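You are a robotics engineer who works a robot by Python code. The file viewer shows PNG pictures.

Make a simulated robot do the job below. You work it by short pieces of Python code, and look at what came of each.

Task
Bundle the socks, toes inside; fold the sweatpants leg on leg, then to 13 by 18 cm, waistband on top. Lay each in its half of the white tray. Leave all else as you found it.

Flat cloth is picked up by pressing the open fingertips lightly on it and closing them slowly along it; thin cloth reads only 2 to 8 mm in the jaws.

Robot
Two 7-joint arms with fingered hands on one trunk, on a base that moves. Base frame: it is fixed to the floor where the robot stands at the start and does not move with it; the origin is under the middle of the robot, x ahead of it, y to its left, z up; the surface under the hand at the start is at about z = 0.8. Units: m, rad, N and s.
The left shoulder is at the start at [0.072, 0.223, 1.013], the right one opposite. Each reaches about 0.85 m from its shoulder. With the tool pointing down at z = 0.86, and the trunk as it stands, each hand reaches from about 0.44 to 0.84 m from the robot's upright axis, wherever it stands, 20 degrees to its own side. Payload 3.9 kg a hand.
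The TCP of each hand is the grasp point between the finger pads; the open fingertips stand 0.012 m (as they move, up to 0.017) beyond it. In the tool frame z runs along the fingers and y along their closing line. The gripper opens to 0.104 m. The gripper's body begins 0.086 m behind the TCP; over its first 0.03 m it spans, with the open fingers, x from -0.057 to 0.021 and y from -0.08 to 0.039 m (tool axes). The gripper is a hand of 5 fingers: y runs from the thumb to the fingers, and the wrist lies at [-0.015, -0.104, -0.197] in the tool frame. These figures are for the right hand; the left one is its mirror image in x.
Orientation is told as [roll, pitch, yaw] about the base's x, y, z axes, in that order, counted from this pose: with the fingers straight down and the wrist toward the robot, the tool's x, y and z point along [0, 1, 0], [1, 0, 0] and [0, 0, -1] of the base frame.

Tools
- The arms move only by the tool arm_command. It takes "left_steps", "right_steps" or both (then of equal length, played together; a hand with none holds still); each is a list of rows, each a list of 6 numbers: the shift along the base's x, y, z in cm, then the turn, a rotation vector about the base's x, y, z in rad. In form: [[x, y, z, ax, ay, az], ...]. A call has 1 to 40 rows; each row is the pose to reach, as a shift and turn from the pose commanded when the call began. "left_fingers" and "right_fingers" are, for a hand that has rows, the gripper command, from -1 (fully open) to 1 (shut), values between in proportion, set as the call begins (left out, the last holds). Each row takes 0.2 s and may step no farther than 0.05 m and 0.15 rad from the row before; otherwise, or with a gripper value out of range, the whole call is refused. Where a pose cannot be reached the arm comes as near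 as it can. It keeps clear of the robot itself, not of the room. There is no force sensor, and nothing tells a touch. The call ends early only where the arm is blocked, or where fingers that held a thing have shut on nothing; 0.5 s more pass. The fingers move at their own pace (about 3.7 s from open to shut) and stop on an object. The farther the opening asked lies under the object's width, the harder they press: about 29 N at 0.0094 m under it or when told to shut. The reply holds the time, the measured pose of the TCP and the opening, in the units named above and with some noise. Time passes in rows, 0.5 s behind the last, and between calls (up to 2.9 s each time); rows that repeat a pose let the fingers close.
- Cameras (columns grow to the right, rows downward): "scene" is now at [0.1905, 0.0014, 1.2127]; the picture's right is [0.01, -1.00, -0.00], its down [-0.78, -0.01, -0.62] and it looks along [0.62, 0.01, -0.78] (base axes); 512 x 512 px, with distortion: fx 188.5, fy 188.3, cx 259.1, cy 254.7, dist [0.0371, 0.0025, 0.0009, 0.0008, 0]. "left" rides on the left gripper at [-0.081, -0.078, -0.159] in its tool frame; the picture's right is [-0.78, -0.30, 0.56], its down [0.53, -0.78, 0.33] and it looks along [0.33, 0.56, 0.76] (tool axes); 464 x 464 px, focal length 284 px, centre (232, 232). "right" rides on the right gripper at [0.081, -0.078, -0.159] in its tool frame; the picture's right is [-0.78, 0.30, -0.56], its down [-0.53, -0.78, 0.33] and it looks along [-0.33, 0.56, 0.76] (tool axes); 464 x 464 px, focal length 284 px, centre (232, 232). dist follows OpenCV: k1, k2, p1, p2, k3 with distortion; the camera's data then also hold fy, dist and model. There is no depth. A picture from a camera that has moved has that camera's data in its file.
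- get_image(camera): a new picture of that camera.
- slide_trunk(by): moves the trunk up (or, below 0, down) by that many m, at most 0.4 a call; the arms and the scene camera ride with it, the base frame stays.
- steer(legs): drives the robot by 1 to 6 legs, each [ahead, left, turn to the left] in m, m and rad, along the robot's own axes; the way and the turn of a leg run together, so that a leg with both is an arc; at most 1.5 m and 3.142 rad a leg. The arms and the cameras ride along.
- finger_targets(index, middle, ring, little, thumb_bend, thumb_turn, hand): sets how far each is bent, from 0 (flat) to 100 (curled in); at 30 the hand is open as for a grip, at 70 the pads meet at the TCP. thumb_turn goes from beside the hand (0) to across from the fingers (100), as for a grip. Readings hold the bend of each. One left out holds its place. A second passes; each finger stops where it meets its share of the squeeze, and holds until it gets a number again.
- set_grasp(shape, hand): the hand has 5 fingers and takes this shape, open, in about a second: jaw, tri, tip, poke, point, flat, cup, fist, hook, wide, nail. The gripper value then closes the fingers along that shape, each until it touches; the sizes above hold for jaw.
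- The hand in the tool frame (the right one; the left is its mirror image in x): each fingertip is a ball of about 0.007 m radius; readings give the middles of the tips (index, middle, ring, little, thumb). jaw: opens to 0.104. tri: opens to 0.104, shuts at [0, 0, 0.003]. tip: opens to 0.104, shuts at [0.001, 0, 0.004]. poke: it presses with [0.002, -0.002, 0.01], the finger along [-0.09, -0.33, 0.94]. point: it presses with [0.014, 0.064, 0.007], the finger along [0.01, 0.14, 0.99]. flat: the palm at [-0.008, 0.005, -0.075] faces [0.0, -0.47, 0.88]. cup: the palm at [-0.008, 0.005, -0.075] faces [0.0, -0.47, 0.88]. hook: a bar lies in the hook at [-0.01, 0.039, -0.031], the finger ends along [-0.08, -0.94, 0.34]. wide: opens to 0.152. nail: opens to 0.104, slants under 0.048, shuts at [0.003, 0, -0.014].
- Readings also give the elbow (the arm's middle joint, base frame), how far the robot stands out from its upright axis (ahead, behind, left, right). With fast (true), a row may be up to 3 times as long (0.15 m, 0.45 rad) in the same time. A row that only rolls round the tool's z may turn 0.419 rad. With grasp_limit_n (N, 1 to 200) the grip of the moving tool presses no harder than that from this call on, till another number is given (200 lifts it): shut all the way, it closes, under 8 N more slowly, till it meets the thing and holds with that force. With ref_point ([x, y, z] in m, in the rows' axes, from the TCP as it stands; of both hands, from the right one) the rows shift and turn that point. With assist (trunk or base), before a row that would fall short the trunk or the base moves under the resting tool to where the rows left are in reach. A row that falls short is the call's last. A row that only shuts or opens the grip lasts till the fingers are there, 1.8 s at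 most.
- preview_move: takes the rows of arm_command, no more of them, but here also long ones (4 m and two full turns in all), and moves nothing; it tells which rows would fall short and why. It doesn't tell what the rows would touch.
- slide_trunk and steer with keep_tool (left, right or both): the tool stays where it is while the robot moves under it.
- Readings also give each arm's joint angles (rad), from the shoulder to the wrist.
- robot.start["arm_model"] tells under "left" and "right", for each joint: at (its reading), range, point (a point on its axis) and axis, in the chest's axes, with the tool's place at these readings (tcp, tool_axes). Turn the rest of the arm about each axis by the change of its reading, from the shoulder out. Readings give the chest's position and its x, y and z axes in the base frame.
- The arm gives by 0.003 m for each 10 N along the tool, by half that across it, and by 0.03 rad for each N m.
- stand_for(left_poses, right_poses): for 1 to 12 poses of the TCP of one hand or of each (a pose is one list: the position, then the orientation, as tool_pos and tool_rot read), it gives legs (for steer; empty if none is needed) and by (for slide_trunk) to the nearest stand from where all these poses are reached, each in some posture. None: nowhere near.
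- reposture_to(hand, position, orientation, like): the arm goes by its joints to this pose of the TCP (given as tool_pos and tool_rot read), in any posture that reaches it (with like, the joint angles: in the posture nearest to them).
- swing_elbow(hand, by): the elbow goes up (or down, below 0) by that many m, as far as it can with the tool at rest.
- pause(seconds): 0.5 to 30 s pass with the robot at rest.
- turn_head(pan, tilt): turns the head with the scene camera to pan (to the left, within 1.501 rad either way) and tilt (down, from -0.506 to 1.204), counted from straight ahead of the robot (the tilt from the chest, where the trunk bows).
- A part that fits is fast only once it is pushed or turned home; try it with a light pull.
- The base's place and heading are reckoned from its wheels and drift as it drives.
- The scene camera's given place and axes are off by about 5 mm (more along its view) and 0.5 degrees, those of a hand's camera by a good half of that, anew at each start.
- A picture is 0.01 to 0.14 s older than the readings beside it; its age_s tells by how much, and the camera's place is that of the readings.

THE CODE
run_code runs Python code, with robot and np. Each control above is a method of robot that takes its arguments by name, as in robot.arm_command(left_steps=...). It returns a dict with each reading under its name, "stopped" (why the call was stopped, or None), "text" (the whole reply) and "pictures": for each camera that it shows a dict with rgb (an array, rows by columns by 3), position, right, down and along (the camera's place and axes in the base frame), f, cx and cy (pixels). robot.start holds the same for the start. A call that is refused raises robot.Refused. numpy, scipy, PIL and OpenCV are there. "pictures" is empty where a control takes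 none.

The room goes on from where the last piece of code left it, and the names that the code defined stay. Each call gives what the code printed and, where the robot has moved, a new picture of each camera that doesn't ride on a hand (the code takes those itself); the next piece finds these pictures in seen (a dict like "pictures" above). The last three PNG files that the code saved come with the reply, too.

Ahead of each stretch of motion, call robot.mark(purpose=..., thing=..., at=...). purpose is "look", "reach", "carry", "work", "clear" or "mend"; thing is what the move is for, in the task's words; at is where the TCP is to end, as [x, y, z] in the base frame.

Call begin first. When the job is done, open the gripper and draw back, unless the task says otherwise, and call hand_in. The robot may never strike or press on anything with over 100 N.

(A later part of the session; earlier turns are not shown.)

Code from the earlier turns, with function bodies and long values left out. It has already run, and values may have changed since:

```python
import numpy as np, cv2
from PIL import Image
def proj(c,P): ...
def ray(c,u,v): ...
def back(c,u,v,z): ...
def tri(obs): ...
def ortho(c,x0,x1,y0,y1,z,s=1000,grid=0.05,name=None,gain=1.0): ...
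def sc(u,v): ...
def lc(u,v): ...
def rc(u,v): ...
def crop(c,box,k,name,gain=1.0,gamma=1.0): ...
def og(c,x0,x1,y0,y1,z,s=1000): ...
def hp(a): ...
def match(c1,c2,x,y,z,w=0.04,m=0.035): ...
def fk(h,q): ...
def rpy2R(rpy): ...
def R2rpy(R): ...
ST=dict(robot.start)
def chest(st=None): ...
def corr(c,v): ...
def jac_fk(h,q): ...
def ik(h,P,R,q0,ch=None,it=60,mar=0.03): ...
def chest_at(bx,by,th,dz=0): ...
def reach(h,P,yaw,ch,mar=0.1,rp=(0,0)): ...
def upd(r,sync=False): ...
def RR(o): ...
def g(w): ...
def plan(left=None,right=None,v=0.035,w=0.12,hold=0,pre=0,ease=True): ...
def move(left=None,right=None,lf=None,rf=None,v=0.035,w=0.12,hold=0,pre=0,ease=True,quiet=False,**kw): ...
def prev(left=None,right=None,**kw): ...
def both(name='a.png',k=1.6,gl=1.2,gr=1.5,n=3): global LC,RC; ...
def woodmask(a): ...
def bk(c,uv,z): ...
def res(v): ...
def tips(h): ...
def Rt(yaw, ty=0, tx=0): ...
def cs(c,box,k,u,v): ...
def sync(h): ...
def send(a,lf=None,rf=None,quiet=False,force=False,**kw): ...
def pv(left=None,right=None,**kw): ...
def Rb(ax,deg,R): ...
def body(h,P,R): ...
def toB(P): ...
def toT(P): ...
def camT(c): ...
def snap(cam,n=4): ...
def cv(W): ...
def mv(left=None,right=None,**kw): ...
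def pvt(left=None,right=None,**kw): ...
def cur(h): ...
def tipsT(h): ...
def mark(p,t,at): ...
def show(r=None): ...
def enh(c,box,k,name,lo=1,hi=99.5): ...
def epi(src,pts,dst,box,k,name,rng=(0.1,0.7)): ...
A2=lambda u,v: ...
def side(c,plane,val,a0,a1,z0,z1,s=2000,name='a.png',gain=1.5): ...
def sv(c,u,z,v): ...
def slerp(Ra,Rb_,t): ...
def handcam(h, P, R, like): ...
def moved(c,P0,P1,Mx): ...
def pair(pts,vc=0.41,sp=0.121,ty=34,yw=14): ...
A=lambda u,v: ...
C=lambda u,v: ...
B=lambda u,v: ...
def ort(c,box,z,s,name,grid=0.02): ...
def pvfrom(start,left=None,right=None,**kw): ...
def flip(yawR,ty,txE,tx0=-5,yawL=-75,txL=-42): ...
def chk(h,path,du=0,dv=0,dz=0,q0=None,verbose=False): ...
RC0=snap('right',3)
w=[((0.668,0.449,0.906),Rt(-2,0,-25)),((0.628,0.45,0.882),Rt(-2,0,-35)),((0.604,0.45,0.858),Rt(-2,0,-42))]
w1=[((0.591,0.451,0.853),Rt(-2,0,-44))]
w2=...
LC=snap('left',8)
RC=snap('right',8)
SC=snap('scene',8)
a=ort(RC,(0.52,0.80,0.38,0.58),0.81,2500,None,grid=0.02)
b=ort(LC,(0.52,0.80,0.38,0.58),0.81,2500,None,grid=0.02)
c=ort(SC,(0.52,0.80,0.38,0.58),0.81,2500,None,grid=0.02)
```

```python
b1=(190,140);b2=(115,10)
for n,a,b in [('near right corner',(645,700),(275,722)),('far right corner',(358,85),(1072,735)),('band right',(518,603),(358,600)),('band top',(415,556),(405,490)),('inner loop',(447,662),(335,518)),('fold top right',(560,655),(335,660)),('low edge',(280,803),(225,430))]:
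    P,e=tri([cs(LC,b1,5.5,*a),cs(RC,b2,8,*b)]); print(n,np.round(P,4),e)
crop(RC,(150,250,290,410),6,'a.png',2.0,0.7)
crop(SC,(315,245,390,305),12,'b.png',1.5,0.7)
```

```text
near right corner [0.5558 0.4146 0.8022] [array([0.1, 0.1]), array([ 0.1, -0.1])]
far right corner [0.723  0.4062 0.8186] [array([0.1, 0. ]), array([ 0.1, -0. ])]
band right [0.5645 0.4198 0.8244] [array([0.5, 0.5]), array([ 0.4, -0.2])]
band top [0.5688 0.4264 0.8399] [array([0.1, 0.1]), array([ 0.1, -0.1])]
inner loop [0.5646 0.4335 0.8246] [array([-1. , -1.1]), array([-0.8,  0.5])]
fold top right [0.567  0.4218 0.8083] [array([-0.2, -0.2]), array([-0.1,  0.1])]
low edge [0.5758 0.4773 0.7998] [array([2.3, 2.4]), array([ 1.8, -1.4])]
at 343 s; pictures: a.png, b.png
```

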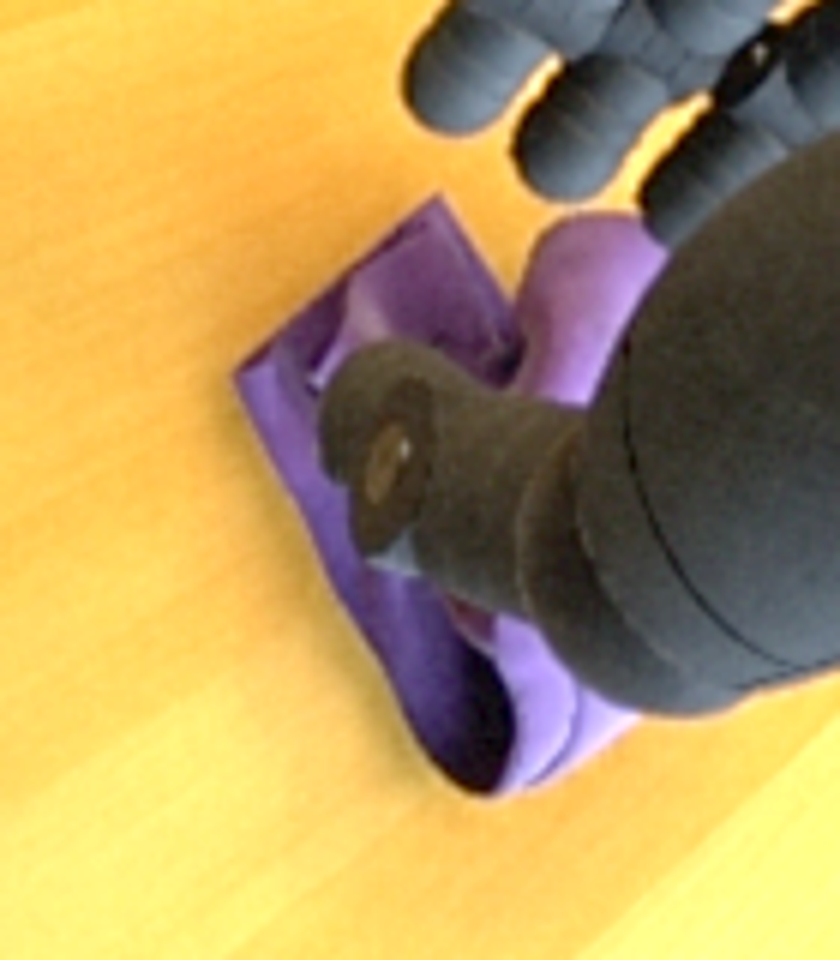

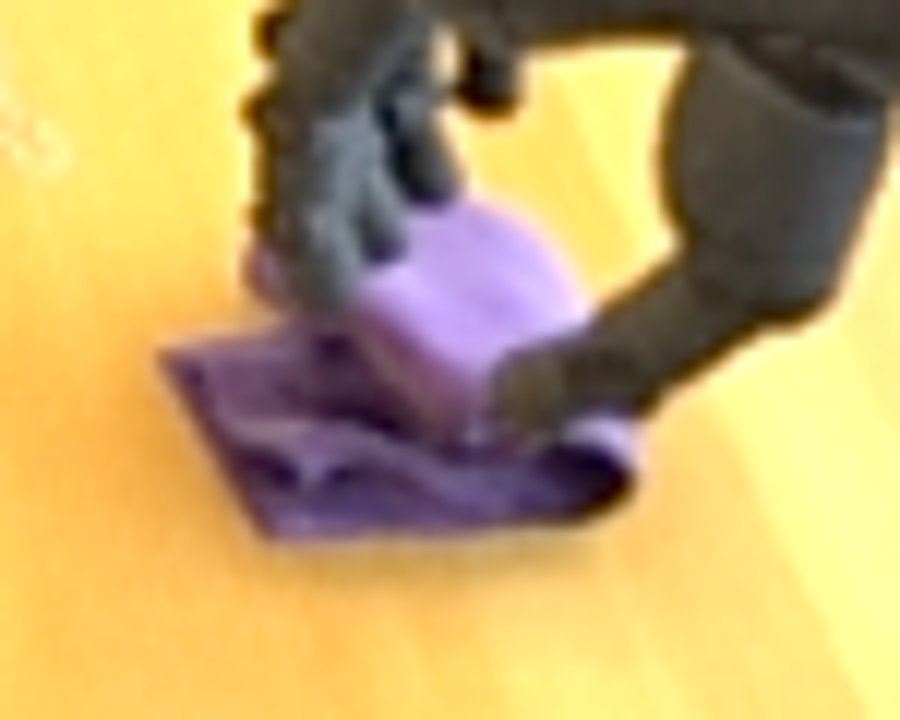

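```python
RpL=Rt(-1,0,-10)
mark('reach','sweatpants and socks',(0.566,0.455,0.818))
L=[((0.556,0.454,0.864),Rt(-1,0,-12),0.005),((0.566,0.455,0.858),RpL,0.005),((0.566,0.455,0.84),RpL,0.008)]
R=[((0.495,0.135,0.925),Rt(22,0,0)),((0.518,0.112,0.915),Rt(8,0,0)),((0.528,0.100,0.900),Rt(2,0,0))]
pvt(L,R)
mv(L,R,lf=0.055,rf=0.104)
print(tipsT('left'),tipsT('right'))
both('a.png',gr=1.8)
ortho(RC,0.44,0.64,0.0,0.2,0.815,s=4000,grid=0.02,name='b.png',gain=1.8)
SC=snap('scene',6); ortho(SC,0.44,0.64,0.0,0.2,0.815,s=3500,grid=0.02,name='c.png',gain=1.5)
```

```text
10 rows: every row is in reach
left [0.5652 0.4556 0.8406] [  0. -10.  -1.] w 0.0538 err [-0.8  0.6  0.6] q [ 1.42  0.62 -1.39  2.09  0.55 -1.54  1.37]
right [0.5275 0.1003 0.8997] [0. 0. 2.] w 0.0989 err [-0.5  0.3 -0.3] q [ 1.46  1.19 -1.14  2.17 -2.06  1.39 -2.22]
clock 345.7 stopped None base [0.048 0.368] 0.002 chest [0.063 0.368 1.069]
[[0.6   0.449 0.843]
 [0.6   0.466 0.843]
 [0.6   0.482 0.846]
 [0.6   0.498 0.859]
 [0.531 0.456 0.831]] [[0.586 0.109 0.897]
 [0.587 0.091 0.895]
 [0.588 0.074 0.899]
 [0.585 0.059 0.919]
 [0.468 0.099 0.897]]
at 346 s; pictures: scene, a.png, b.png, c.png
```

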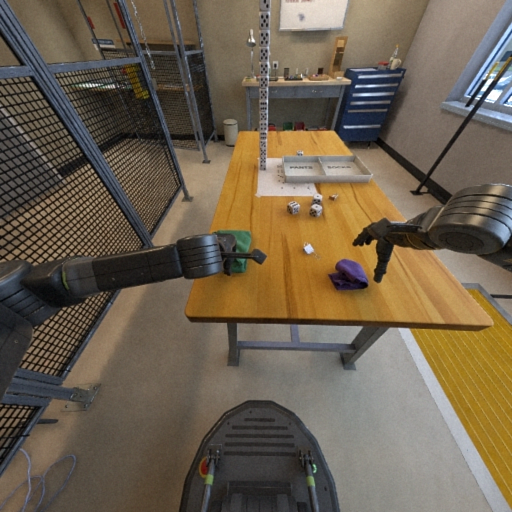

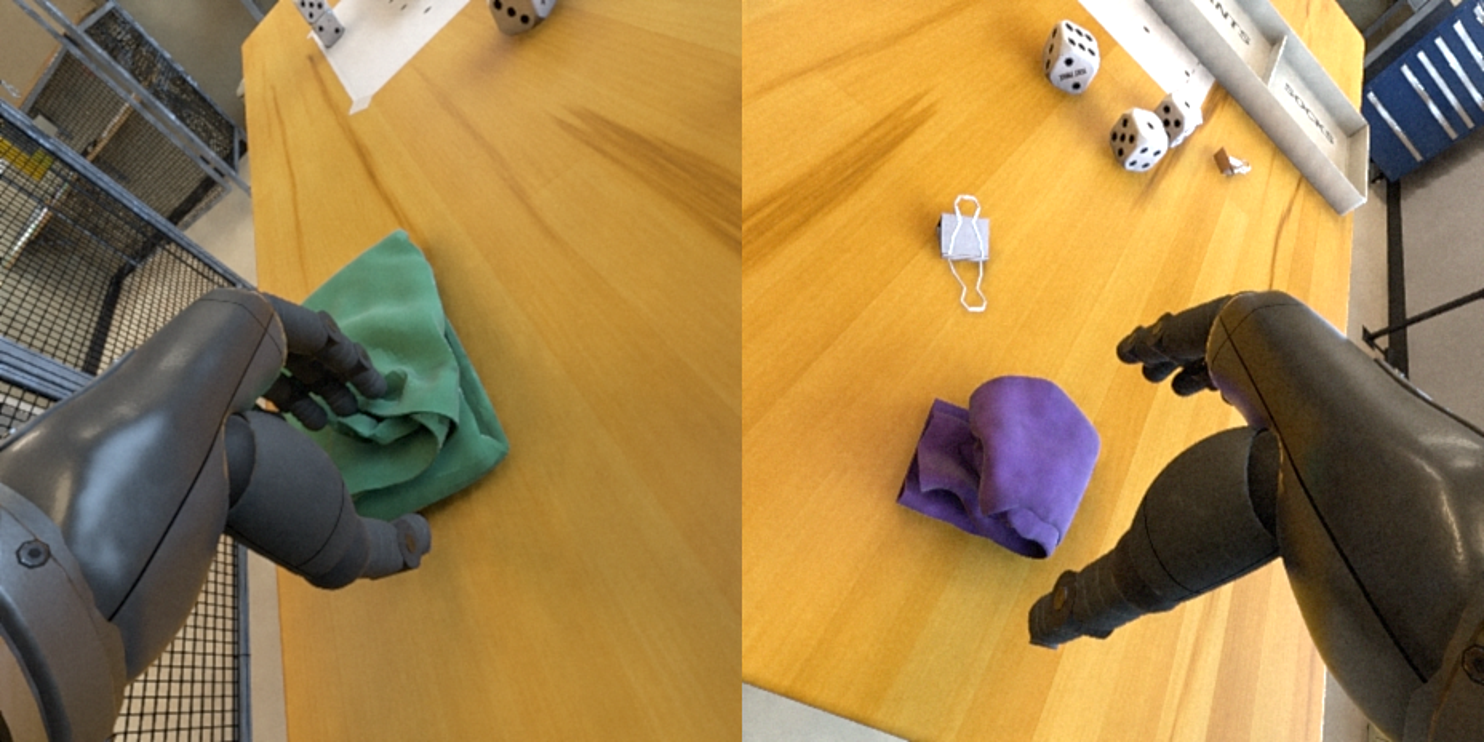

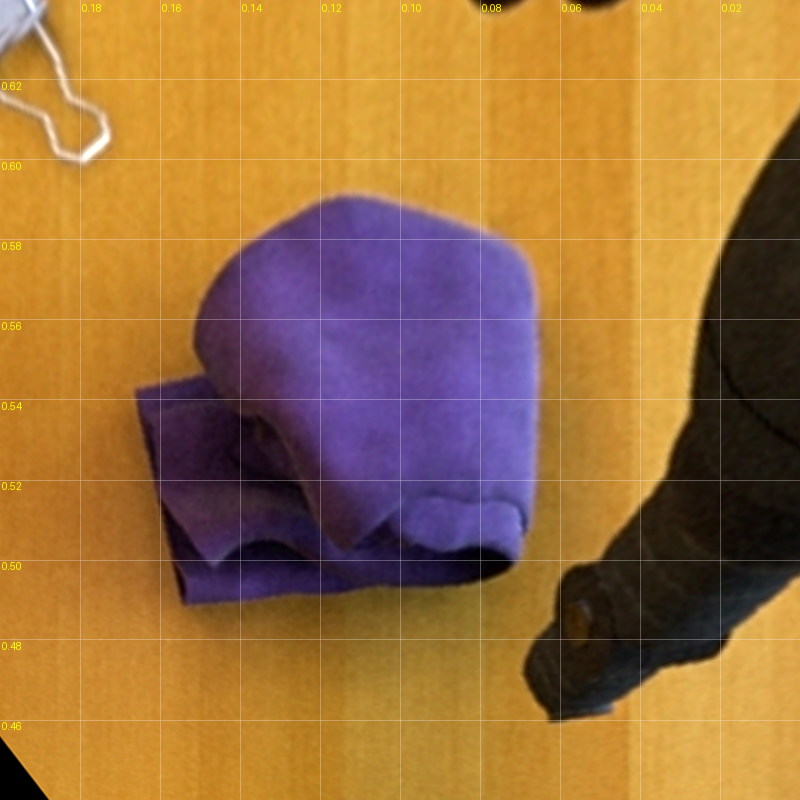

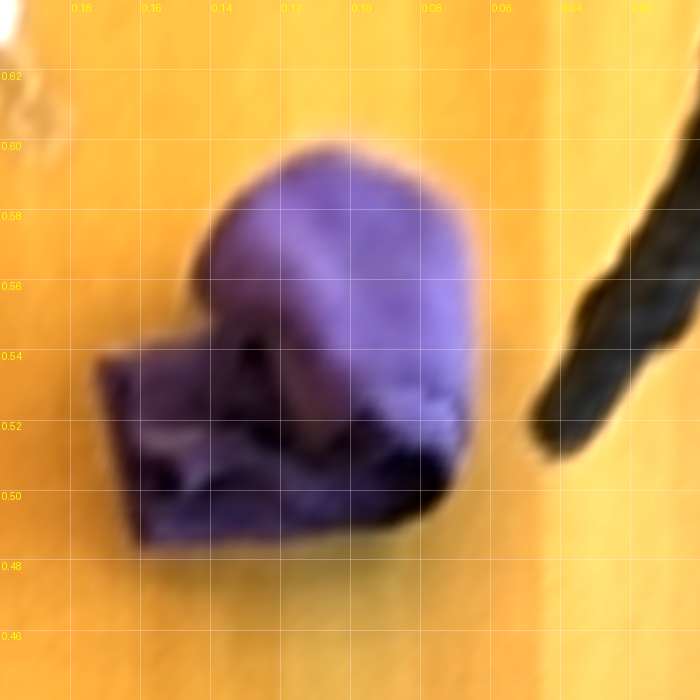

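```python
RC=snap('right',12)
a=RC['rgb'][220:360,85:235].astype(float)
o=np.clip((a/255.)**0.6*1.9-0.15,0,1)
Image.fromarray((o*255).astype(np.uint8)).resize((1050,980),Image.BICUBIC).save('a.png')
crop(LC,(150,170,420,420),4,'b.png',1.4,0.8)
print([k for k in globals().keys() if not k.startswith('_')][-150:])
```

```text
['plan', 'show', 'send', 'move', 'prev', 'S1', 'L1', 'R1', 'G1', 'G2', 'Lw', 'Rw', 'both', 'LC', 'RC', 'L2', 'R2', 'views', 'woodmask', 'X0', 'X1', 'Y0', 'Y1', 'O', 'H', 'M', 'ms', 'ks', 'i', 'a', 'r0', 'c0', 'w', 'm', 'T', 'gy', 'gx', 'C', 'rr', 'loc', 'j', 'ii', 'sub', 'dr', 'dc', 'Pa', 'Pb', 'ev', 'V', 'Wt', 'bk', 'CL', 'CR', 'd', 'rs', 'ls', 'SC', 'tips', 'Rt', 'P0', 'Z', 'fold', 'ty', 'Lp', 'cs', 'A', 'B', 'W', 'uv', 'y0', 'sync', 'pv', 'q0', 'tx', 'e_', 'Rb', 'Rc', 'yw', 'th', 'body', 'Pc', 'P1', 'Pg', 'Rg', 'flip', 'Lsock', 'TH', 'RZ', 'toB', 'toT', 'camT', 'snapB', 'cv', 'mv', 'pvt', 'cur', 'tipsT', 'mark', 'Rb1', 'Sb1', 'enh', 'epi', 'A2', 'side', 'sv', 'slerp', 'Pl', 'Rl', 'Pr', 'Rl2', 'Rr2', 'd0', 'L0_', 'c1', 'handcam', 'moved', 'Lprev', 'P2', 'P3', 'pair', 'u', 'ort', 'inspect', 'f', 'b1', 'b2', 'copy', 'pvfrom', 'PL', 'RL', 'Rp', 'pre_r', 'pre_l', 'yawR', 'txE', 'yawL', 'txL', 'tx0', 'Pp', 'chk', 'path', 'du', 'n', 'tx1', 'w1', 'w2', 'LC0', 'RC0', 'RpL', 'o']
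at 346 s; pictures: a.png, b.png
```

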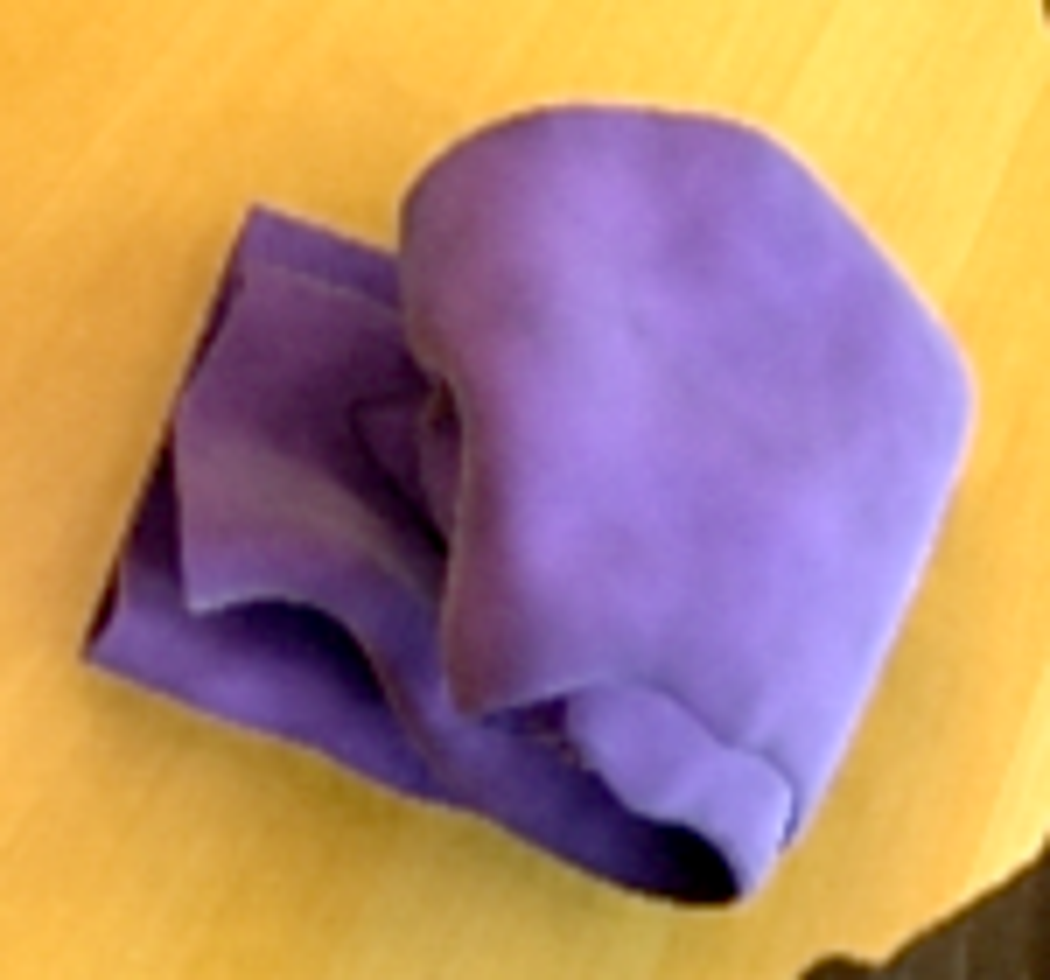

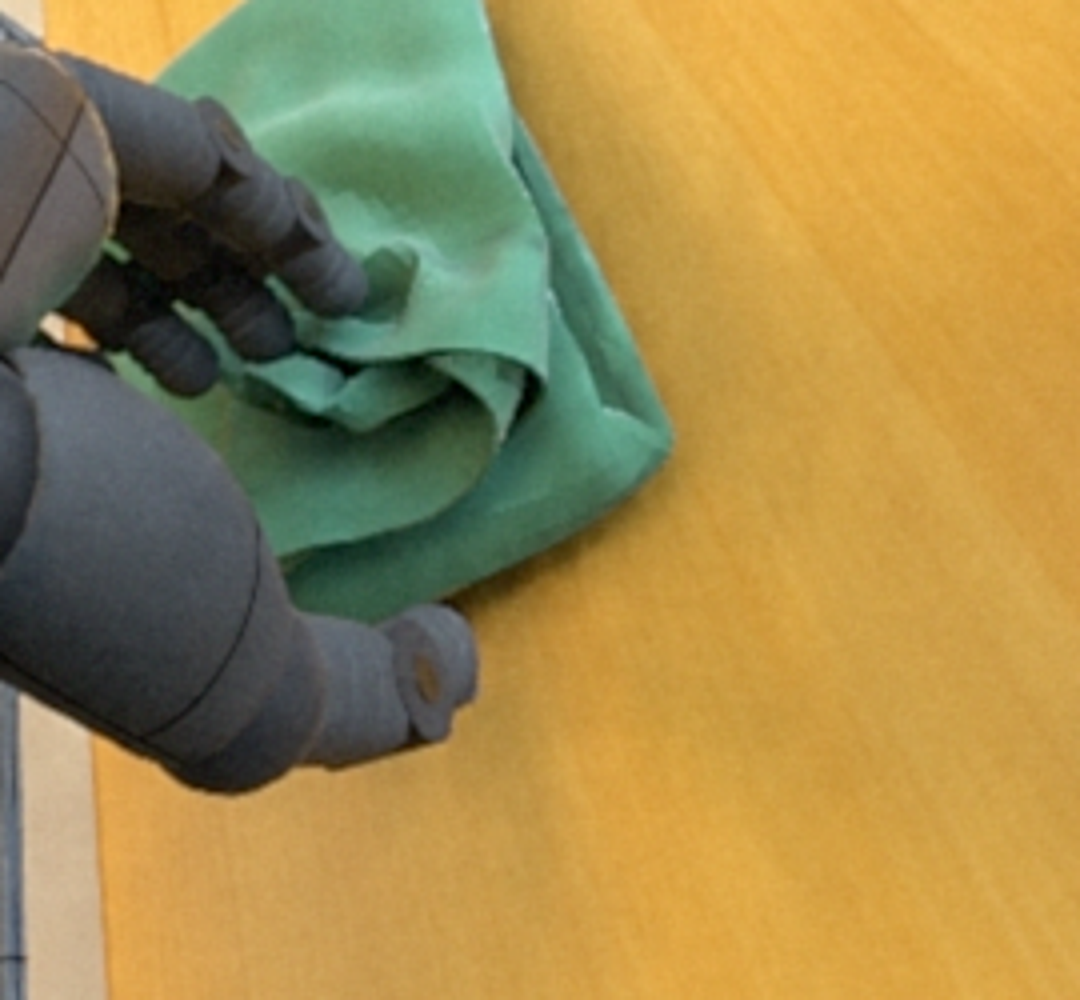

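```python
a=RC0['rgb'][320:464,55:215].astype(float)
o=np.clip((a/255.)**0.6*1.9-0.15,0,1)
Image.fromarray((o*255).astype(np.uint8)).resize((160*7,144*7),Image.BICUBIC).save('a.png')
print(RC0['position'],RC['position'])
```

```text
[0.48155824 0.18104412 1.08579913] [0.44802834 0.1766933  1.05609786]
at 346 s; pictures: a.png
```

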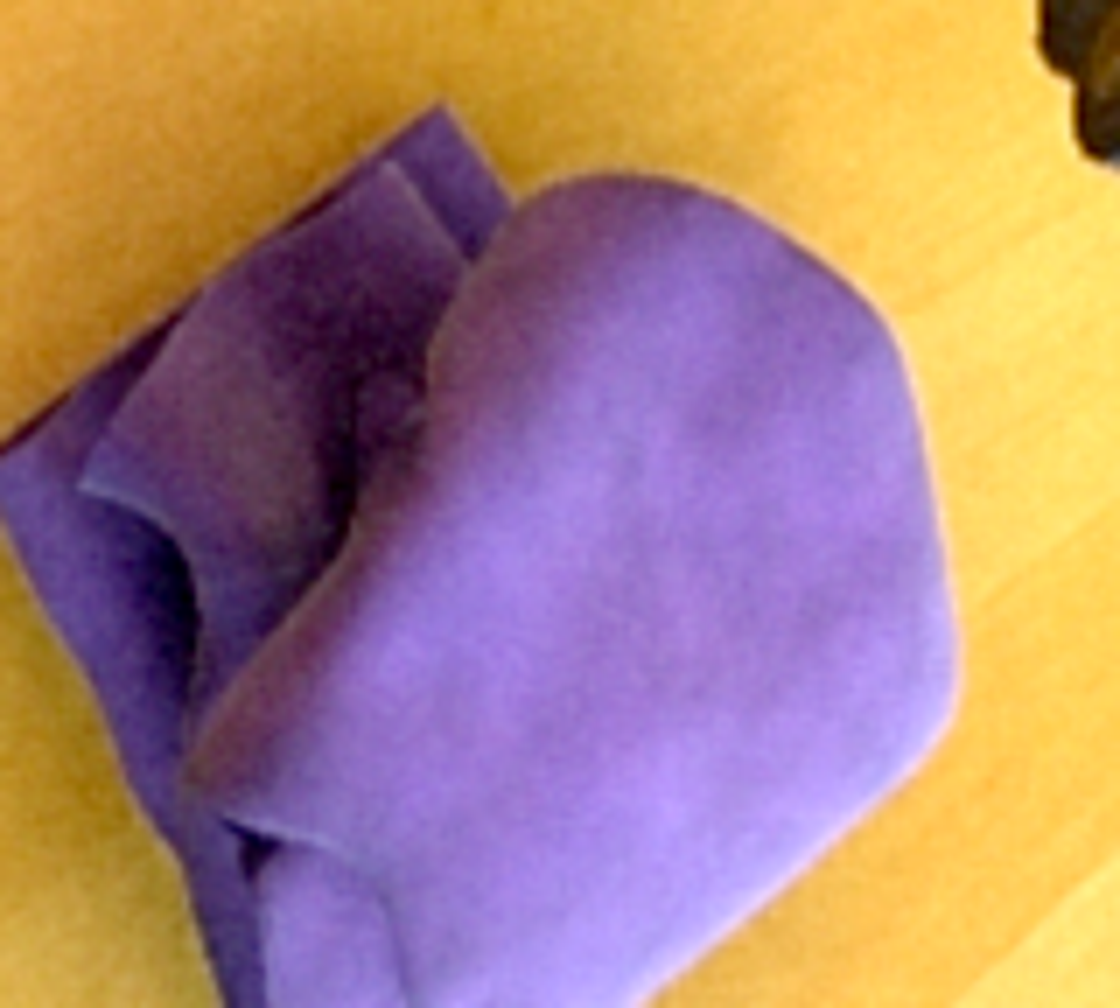

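```python
RpL=Rt(-1,0,-13); RpR=Rt(4,0,-12)
L=[((0.566,0.455,0.828),RpL),((0.566,0.455,0.8192),RpL)]
R=[((0.514,0.100,0.872),Rt(3,0,-8),0.006),((0.509,0.100,0.839),RpR,0.009)]
mv(L,R,rf=0.06)
print(tipsT('left'),tipsT('right'))
RCa=snap('right',3)
mark('work','socks, roll the bundle tighter',(0.504,0.127,0.837))
mv(right=[((0.504,0.127,0.837),RpR)],v=0.007)
both('a.png',gr=1.8)
def sockcrop(c,name,box=(90,190,330,400),k=4.5):
    a=c['rgb'][box[1]:box[3],box[0]:box[2]].astype(float); o=np.clip((a/255.)**0.6*1.7-0.15,0,1)
    Image.fromarray((o*255).astype(np.uint8)).resize((int(a.shape[1]*k),int(a.shape[0]*k)),Image.BICUBIC).save(name)
sockcrop(RCa,'b.png'); sockcrop(RC,'c.png')
```

```text
left [0.5656 0.4549 0.8205] [  0. -13.  -1.] w 0.0545 err [-0.4 -0.1  1.3] q [ 1.38  0.63 -1.44  2.1   0.42 -1.51  1.42]
right [0.5084 0.1003 0.8391] [ -0. -12.   4.] w 0.0605 err [-0.6  0.3  0.1] q [ 1.21  1.34 -1.23  2.36 -2.52  1.09 -2.  ]
clock 348.4 stopped None base [0.048 0.368] 0.002 chest [0.062 0.368 1.069]
[[0.601 0.448 0.825]
 [0.601 0.464 0.825]
 [0.6   0.481 0.828]
 [0.6   0.497 0.841]
 [0.531 0.455 0.81 ]] [[0.545 0.11  0.844]
 [0.547 0.092 0.842]
 [0.547 0.076 0.847]
 [0.548 0.06  0.859]
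 [0.473 0.098 0.829]]
left [0.5657 0.4549 0.8203] [  0. -13.  -1.] w 0.0547 err [-0.3 -0.1  1.1] q [ 1.38  0.63 -1.44  2.1   0.42 -1.51  1.42]
right [0.5033 0.1269 0.8372] [ -0. -12.   4.] w 0.0607 err [-0.7 -0.1  0.2] q [ 1.21  1.25 -1.23  2.4  -2.57  1.19 -1.94]
clock 350.0 stopped None base [0.048 0.368] 0.002 chest [0.062 0.368 1.069]
at 351 s; pictures: scene, a.png, b.png, c.png
```

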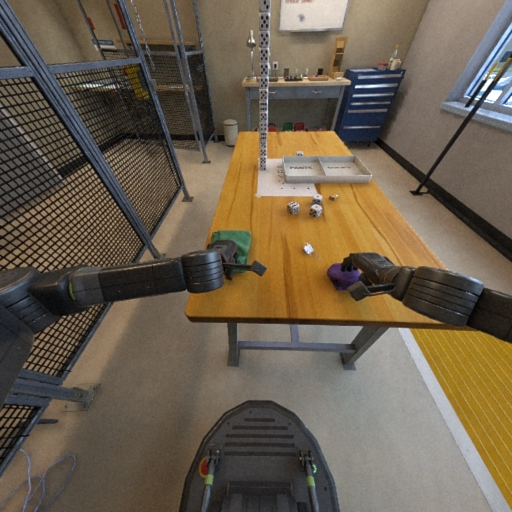

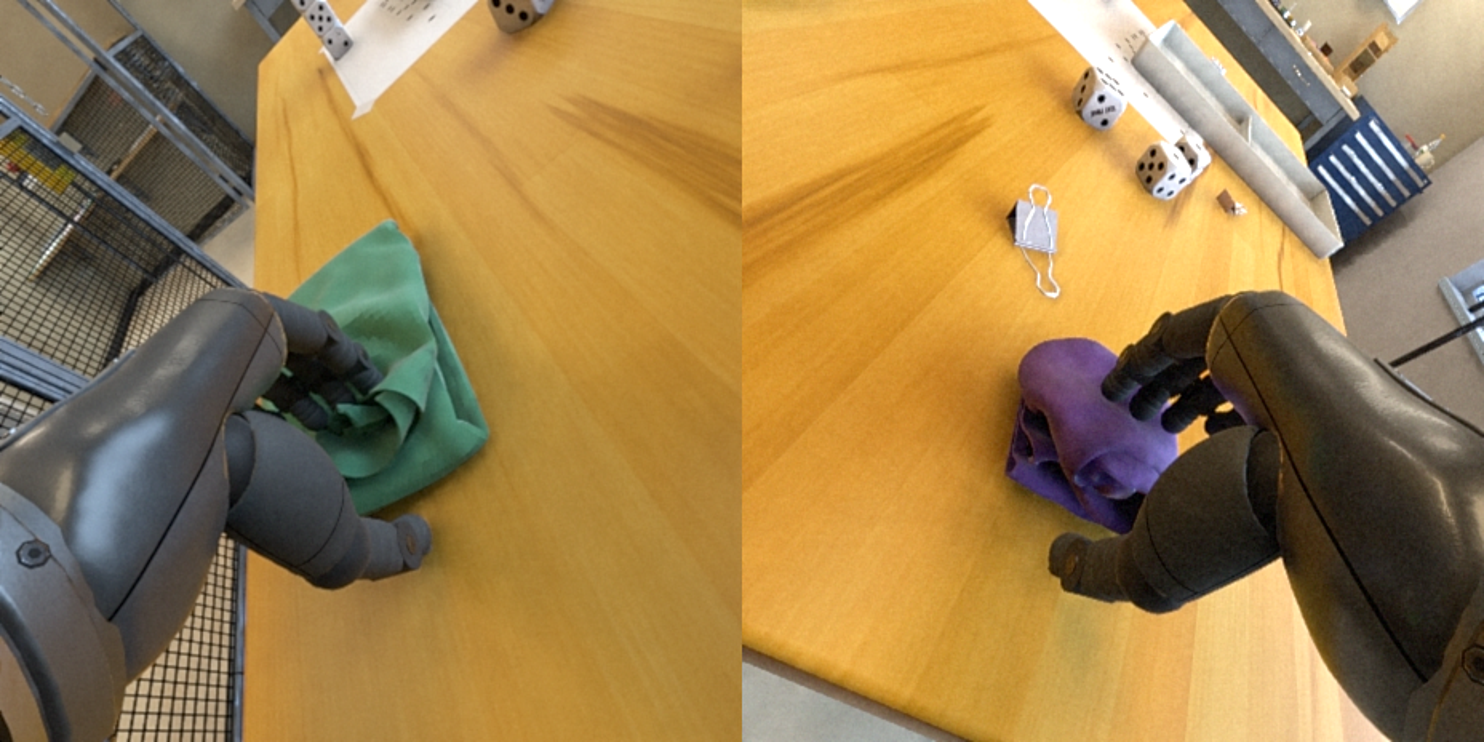

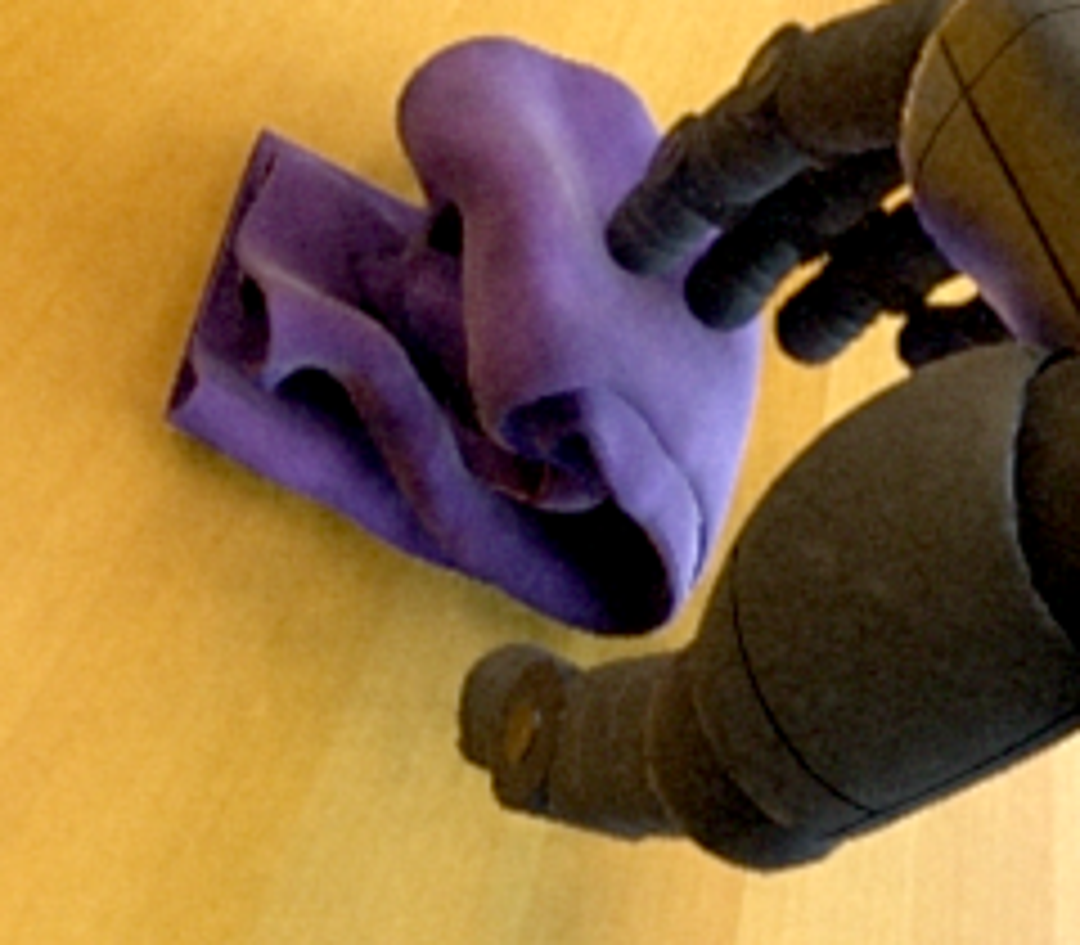

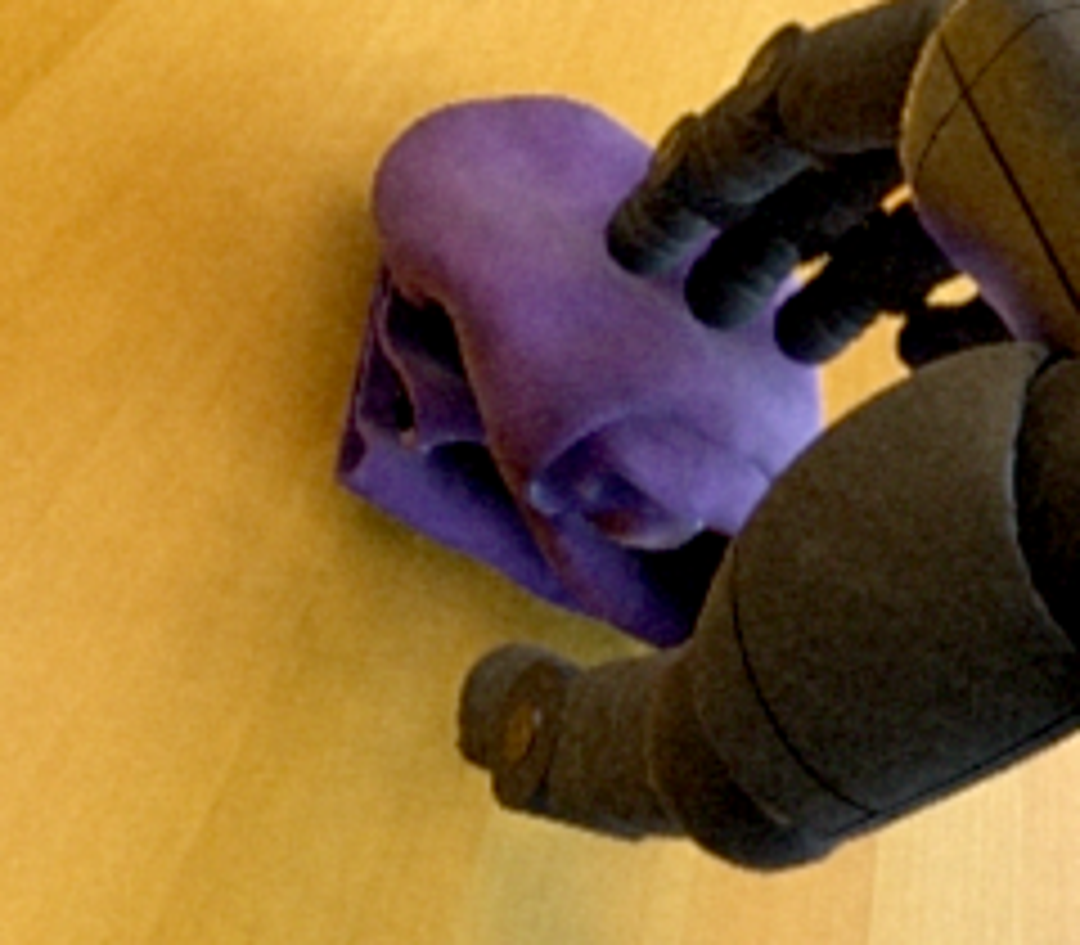

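```python
Lc=[((0.5665,0.455,0.8195),Rt(-1,0,-15),0.001),((0.576,0.455,0.8195),Rt(-1,0,-21),0.003),((0.586,0.455,0.820),Rt(-1,0,-37),0.003)]
for te in (-30,-24,-18):
    Rc_=[((0.497,0.128,0.8205),Rt(4,0,-13)),((0.507,0.129,0.8205),Rt(4,0,(-13+te)/2+2)),((0.517,0.130,0.8205),Rt(4,0,te))]
    print(te,end=' '); pvt(right=Rc_)
pvt(left=Lc)
for dz in (0,0.05,0.1):
    print(dz,chk('right',[(p,r_) for p,r_ in [((0.497,0.128,0.8205),Rt(4,0,-13)),((0.517,0.130,0.8205),Rt(4,0,-30)),((0.54,0.13,0.90),Rt(15,0,-15)),((0.56,0.13,0.98),Rt(20,0,-5))]],0,0,dz,q0=ST['right_joint angles']))
    print(dz,chk('left',[((0.586,0.455,0.820),Rt(-1,0,-37)),((0.63,0.455,0.92),Rt(-1,0,-25)),((0.68,0.455,1.0),Rt(-1,0,-15)),((0.62,0.455,1.04),Rt(-1,0,-12))],0,0,dz,q0=ST['left_joint angles']))
```

```text
-30 4 rows: right hand would fall short: row 3, 4 (row 3: joint 5 at its end (1 is at the shoulder); short by 0.007 m and 0.105 rad; another posture of the arm reaches the last pose; with assist the robot looks for a place from which the rows are in reach)
-24 4 rows: right hand would fall short: row 4 (row 4: joint 5 at its end (1 is at the shoulder); short by 0.004 m and 0.07 rad; another posture of the arm reaches the last pose; with assist the robot looks for a place from which the rows are in reach)
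-18 3 rows: every row is in reach
9 rows: every row is in reach
0 0/w(0.30,-0.27) 13/w(0.28,-0.27) 0/w(0.33,-0.29) 0/w(0.37,-0.29)
0 0/w(0.34,0.10) 0/w(0.39,0.10) 0/w(0.45,0.10) 0/w(0.39,0.10)
0.05 0/w(0.31,-0.27) 20/w(0.29,-0.27) 0/w(0.34,-0.29) 0/w(0.38,-0.29)
0.05 0/w(0.35,0.10) 0/w(0.40,0.10) 0/w(0.45,0.10) 0/w(0.40,0.10)
0.1 18/w(0.31,-0.27) 26/w(0.30,-0.27) 0/w(0.35,-0.29) 0/w(0.38,-0.29)
0.1 0/w(0.36,0.10) 0/w(0.40,0.10) 0/w(0.46,0.10) 0/w(0.40,0.10)
at 351 s; pictures: scene
```

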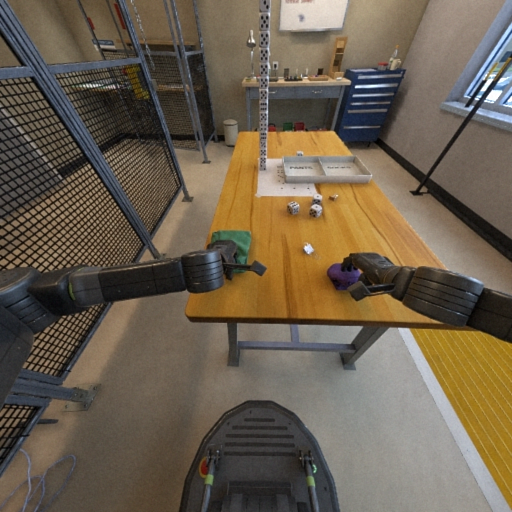

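```python
R0_=[((0.503,0.128,0.8208),Rt(5,0,-13))]
best=None
for yw,te in ((10,-25),(9,-22),(7,-20),(5,-18)):
    Rc_=[((0.504,0.128,0.8205),Rt(5,0,-14)),((0.515,0.128,0.8200),Rt((5+yw)/2,0,-17)),((0.526,0.128,0.8195),Rt(yw,0,te))]
    print(yw,te,end=' ')
    if pvt(right=R0_+Rc_): best=Rc_; break
mark('reach','sweatpants and socks, grip',(0.586,0.455,0.82))
mv(right=R0_,v=0.006)
print(tipsT('right'))
mv(Lc,best,lf=0.0,rf=0.0,ease=False)
print(tipsT('left'),tipsT('right'))
both('a.png',gr=1.8); sockcrop(RC,'b.png'); crop(LC,(150,170,420,420),4,'c.png',1.4,0.8)
```

```text
10 -25 4 rows: every row is in reach
left [0.5657 0.4549 0.8204] [  0. -13.  -1.] w 0.0542 err [-0.3 -0.1  1.2] q [ 1.38  0.63 -1.44  2.1   0.42 -1.51  1.42]
right [0.5026 0.1283 0.8213] [ -0. -13.   5.] w 0.0612 err [-0.4  0.3  0.5] q [ 1.16  1.26 -1.25  2.39 -2.66  1.13 -1.92]
clock 352.2 stopped None base [0.048 0.368] 0.002 chest [0.062 0.368 1.069]
[[0.539 0.138 0.827]
 [0.542 0.12  0.826]
 [0.542 0.105 0.829]
 [0.542 0.089 0.842]
 [0.468 0.125 0.81 ]]
left [0.5843 0.4551 0.8237] [  0. -37.  -1.] w 0.0005 err [-1.7  0.1  3.7] q [ 1.27  0.65 -1.6   2.14 -0.2  -1.48  1.6 ]
right [0.5247 0.1288 0.8223] [ -0. -25.  10.] w 0.0048 err [-1.3  0.8  2.8] q [ 0.34  1.07 -0.42  2.36 -2.84  0.98 -2.26]
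clock 354.5 stopped None base [0.048 0.368] 0.002 chest [0.061 0.368 1.068]
[[0.592 0.448 0.824]
 [0.594 0.466 0.824]
 [0.588 0.483 0.824]
 [0.584 0.498 0.838]
 [0.573 0.455 0.809]] [[0.534 0.136 0.821]
 [0.536 0.12  0.821]
 [0.533 0.102 0.823]
 [0.532 0.087 0.835]
 [0.51  0.127 0.81 ]]
at 356 s; pictures: scene, a.png, b.png, c.png
```

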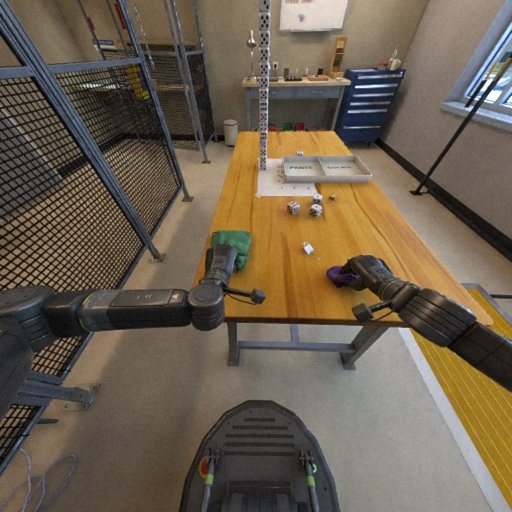

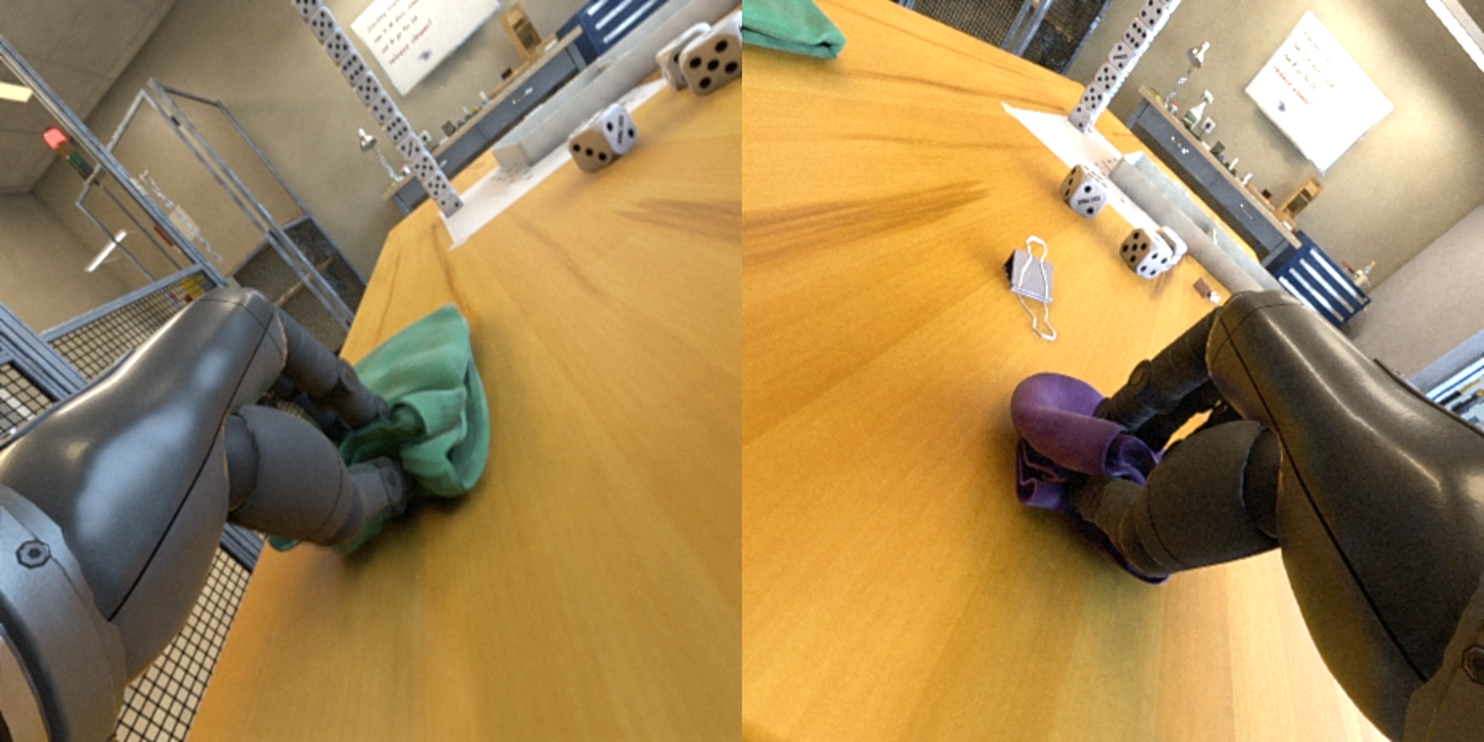

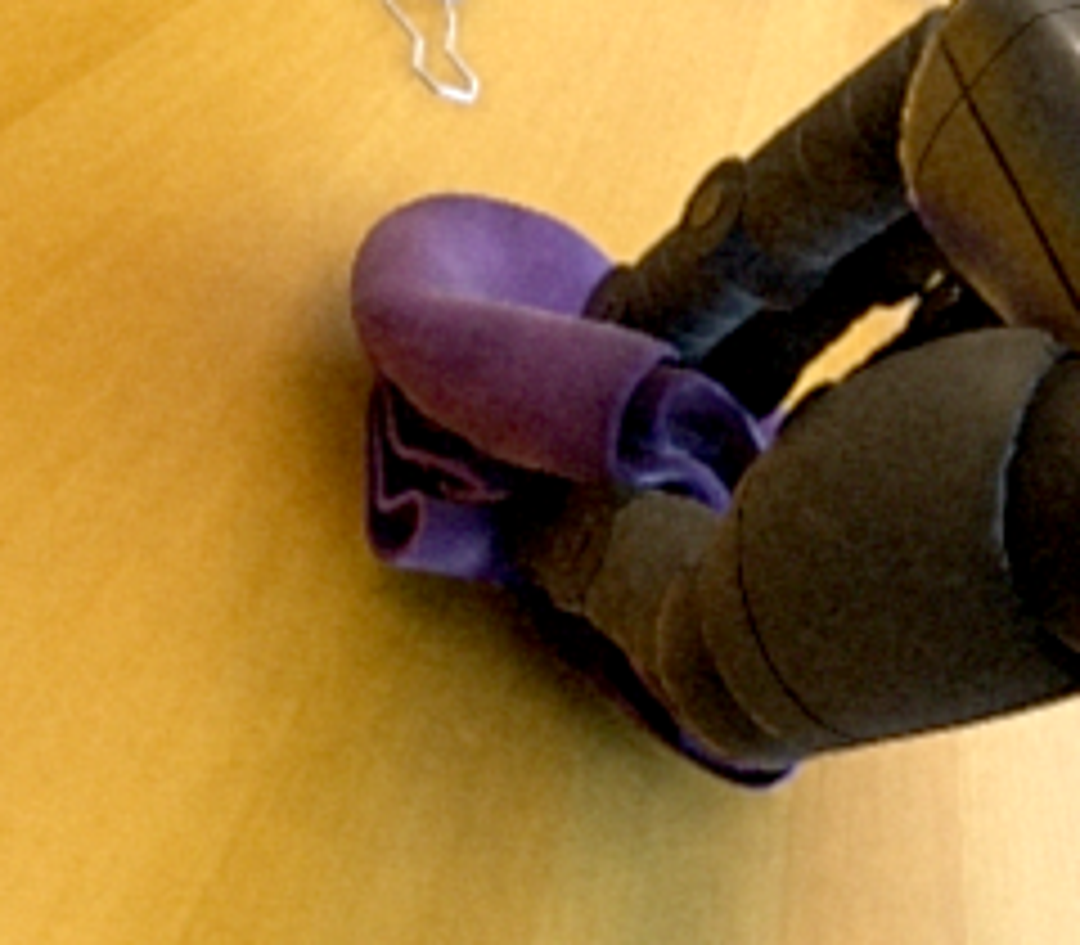

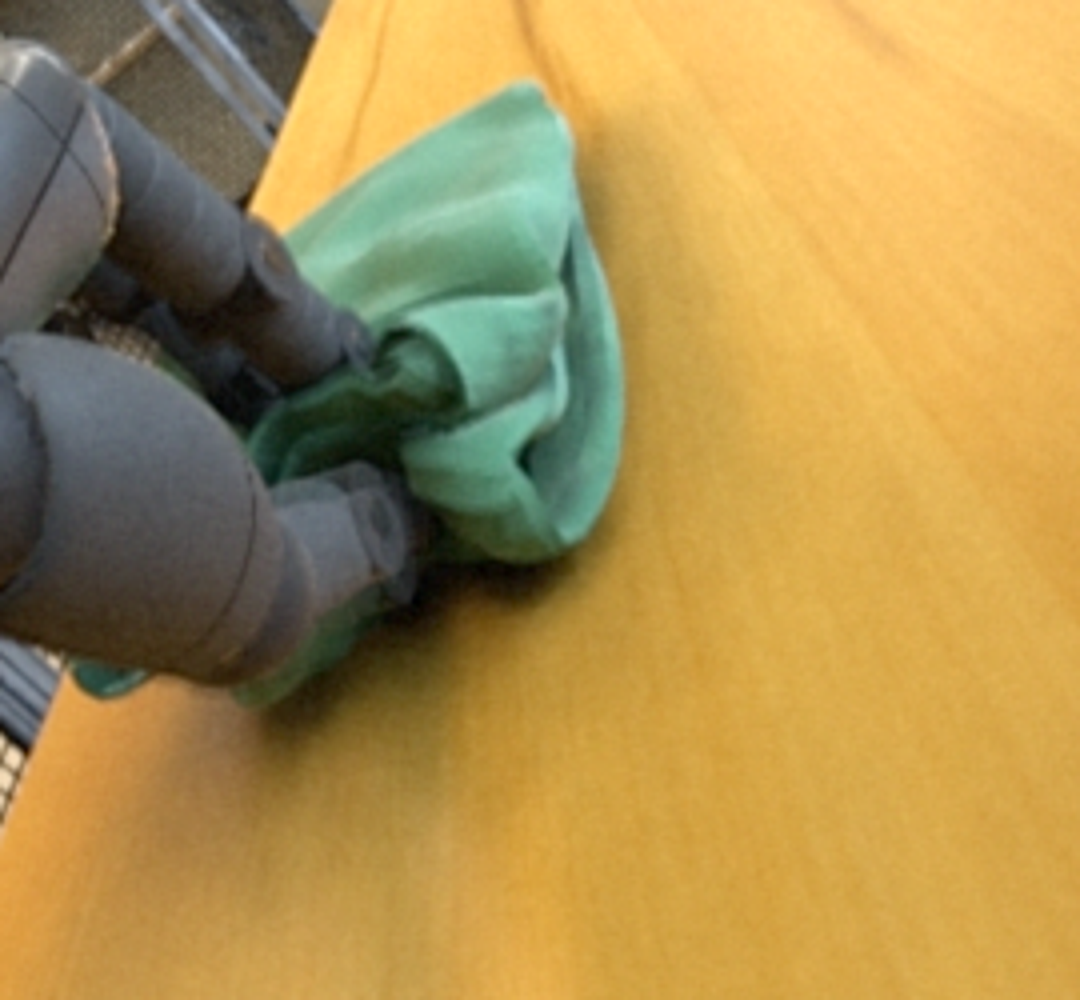

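```python
mark('carry','sweatpants and socks',(0.66,0.455,1.02))
L=[((0.588,0.455,0.84),Rt(-1,0,-35)),((0.600,0.455,0.872),Rt(-1,0,-30))]
R=[((0.528,0.128,0.84),Rt(11,0,-24)),((0.532,0.130,0.875),Rt(16,0,-20))]
mv(L,R,v=0.014)
both('a.png',gr=1.8); sockcrop(RC,'b.png'); crop(LC,(150,170,420,440),3.8,'c.png',1.4,0.8)
```

```text
left [0.5991 0.4549 0.8727] [  0. -30.  -1.] w 0.0 err [-0.9 -0.1  0.7] q [ 1.4   0.64 -1.47  2.14  0.13 -1.49  1.47]
right [0.531  0.1303 0.8756] [ -0. -20.  16.] w 0.0 err [-1.   0.3  0.6] q [ 0.61  1.14 -0.44  2.33 -2.44  1.07 -2.43]
clock 357.3 stopped None base [0.048 0.368] 0.002 chest [0.062 0.368 1.069]
at 360 s; pictures: scene, a.png, b.png, c.png
```

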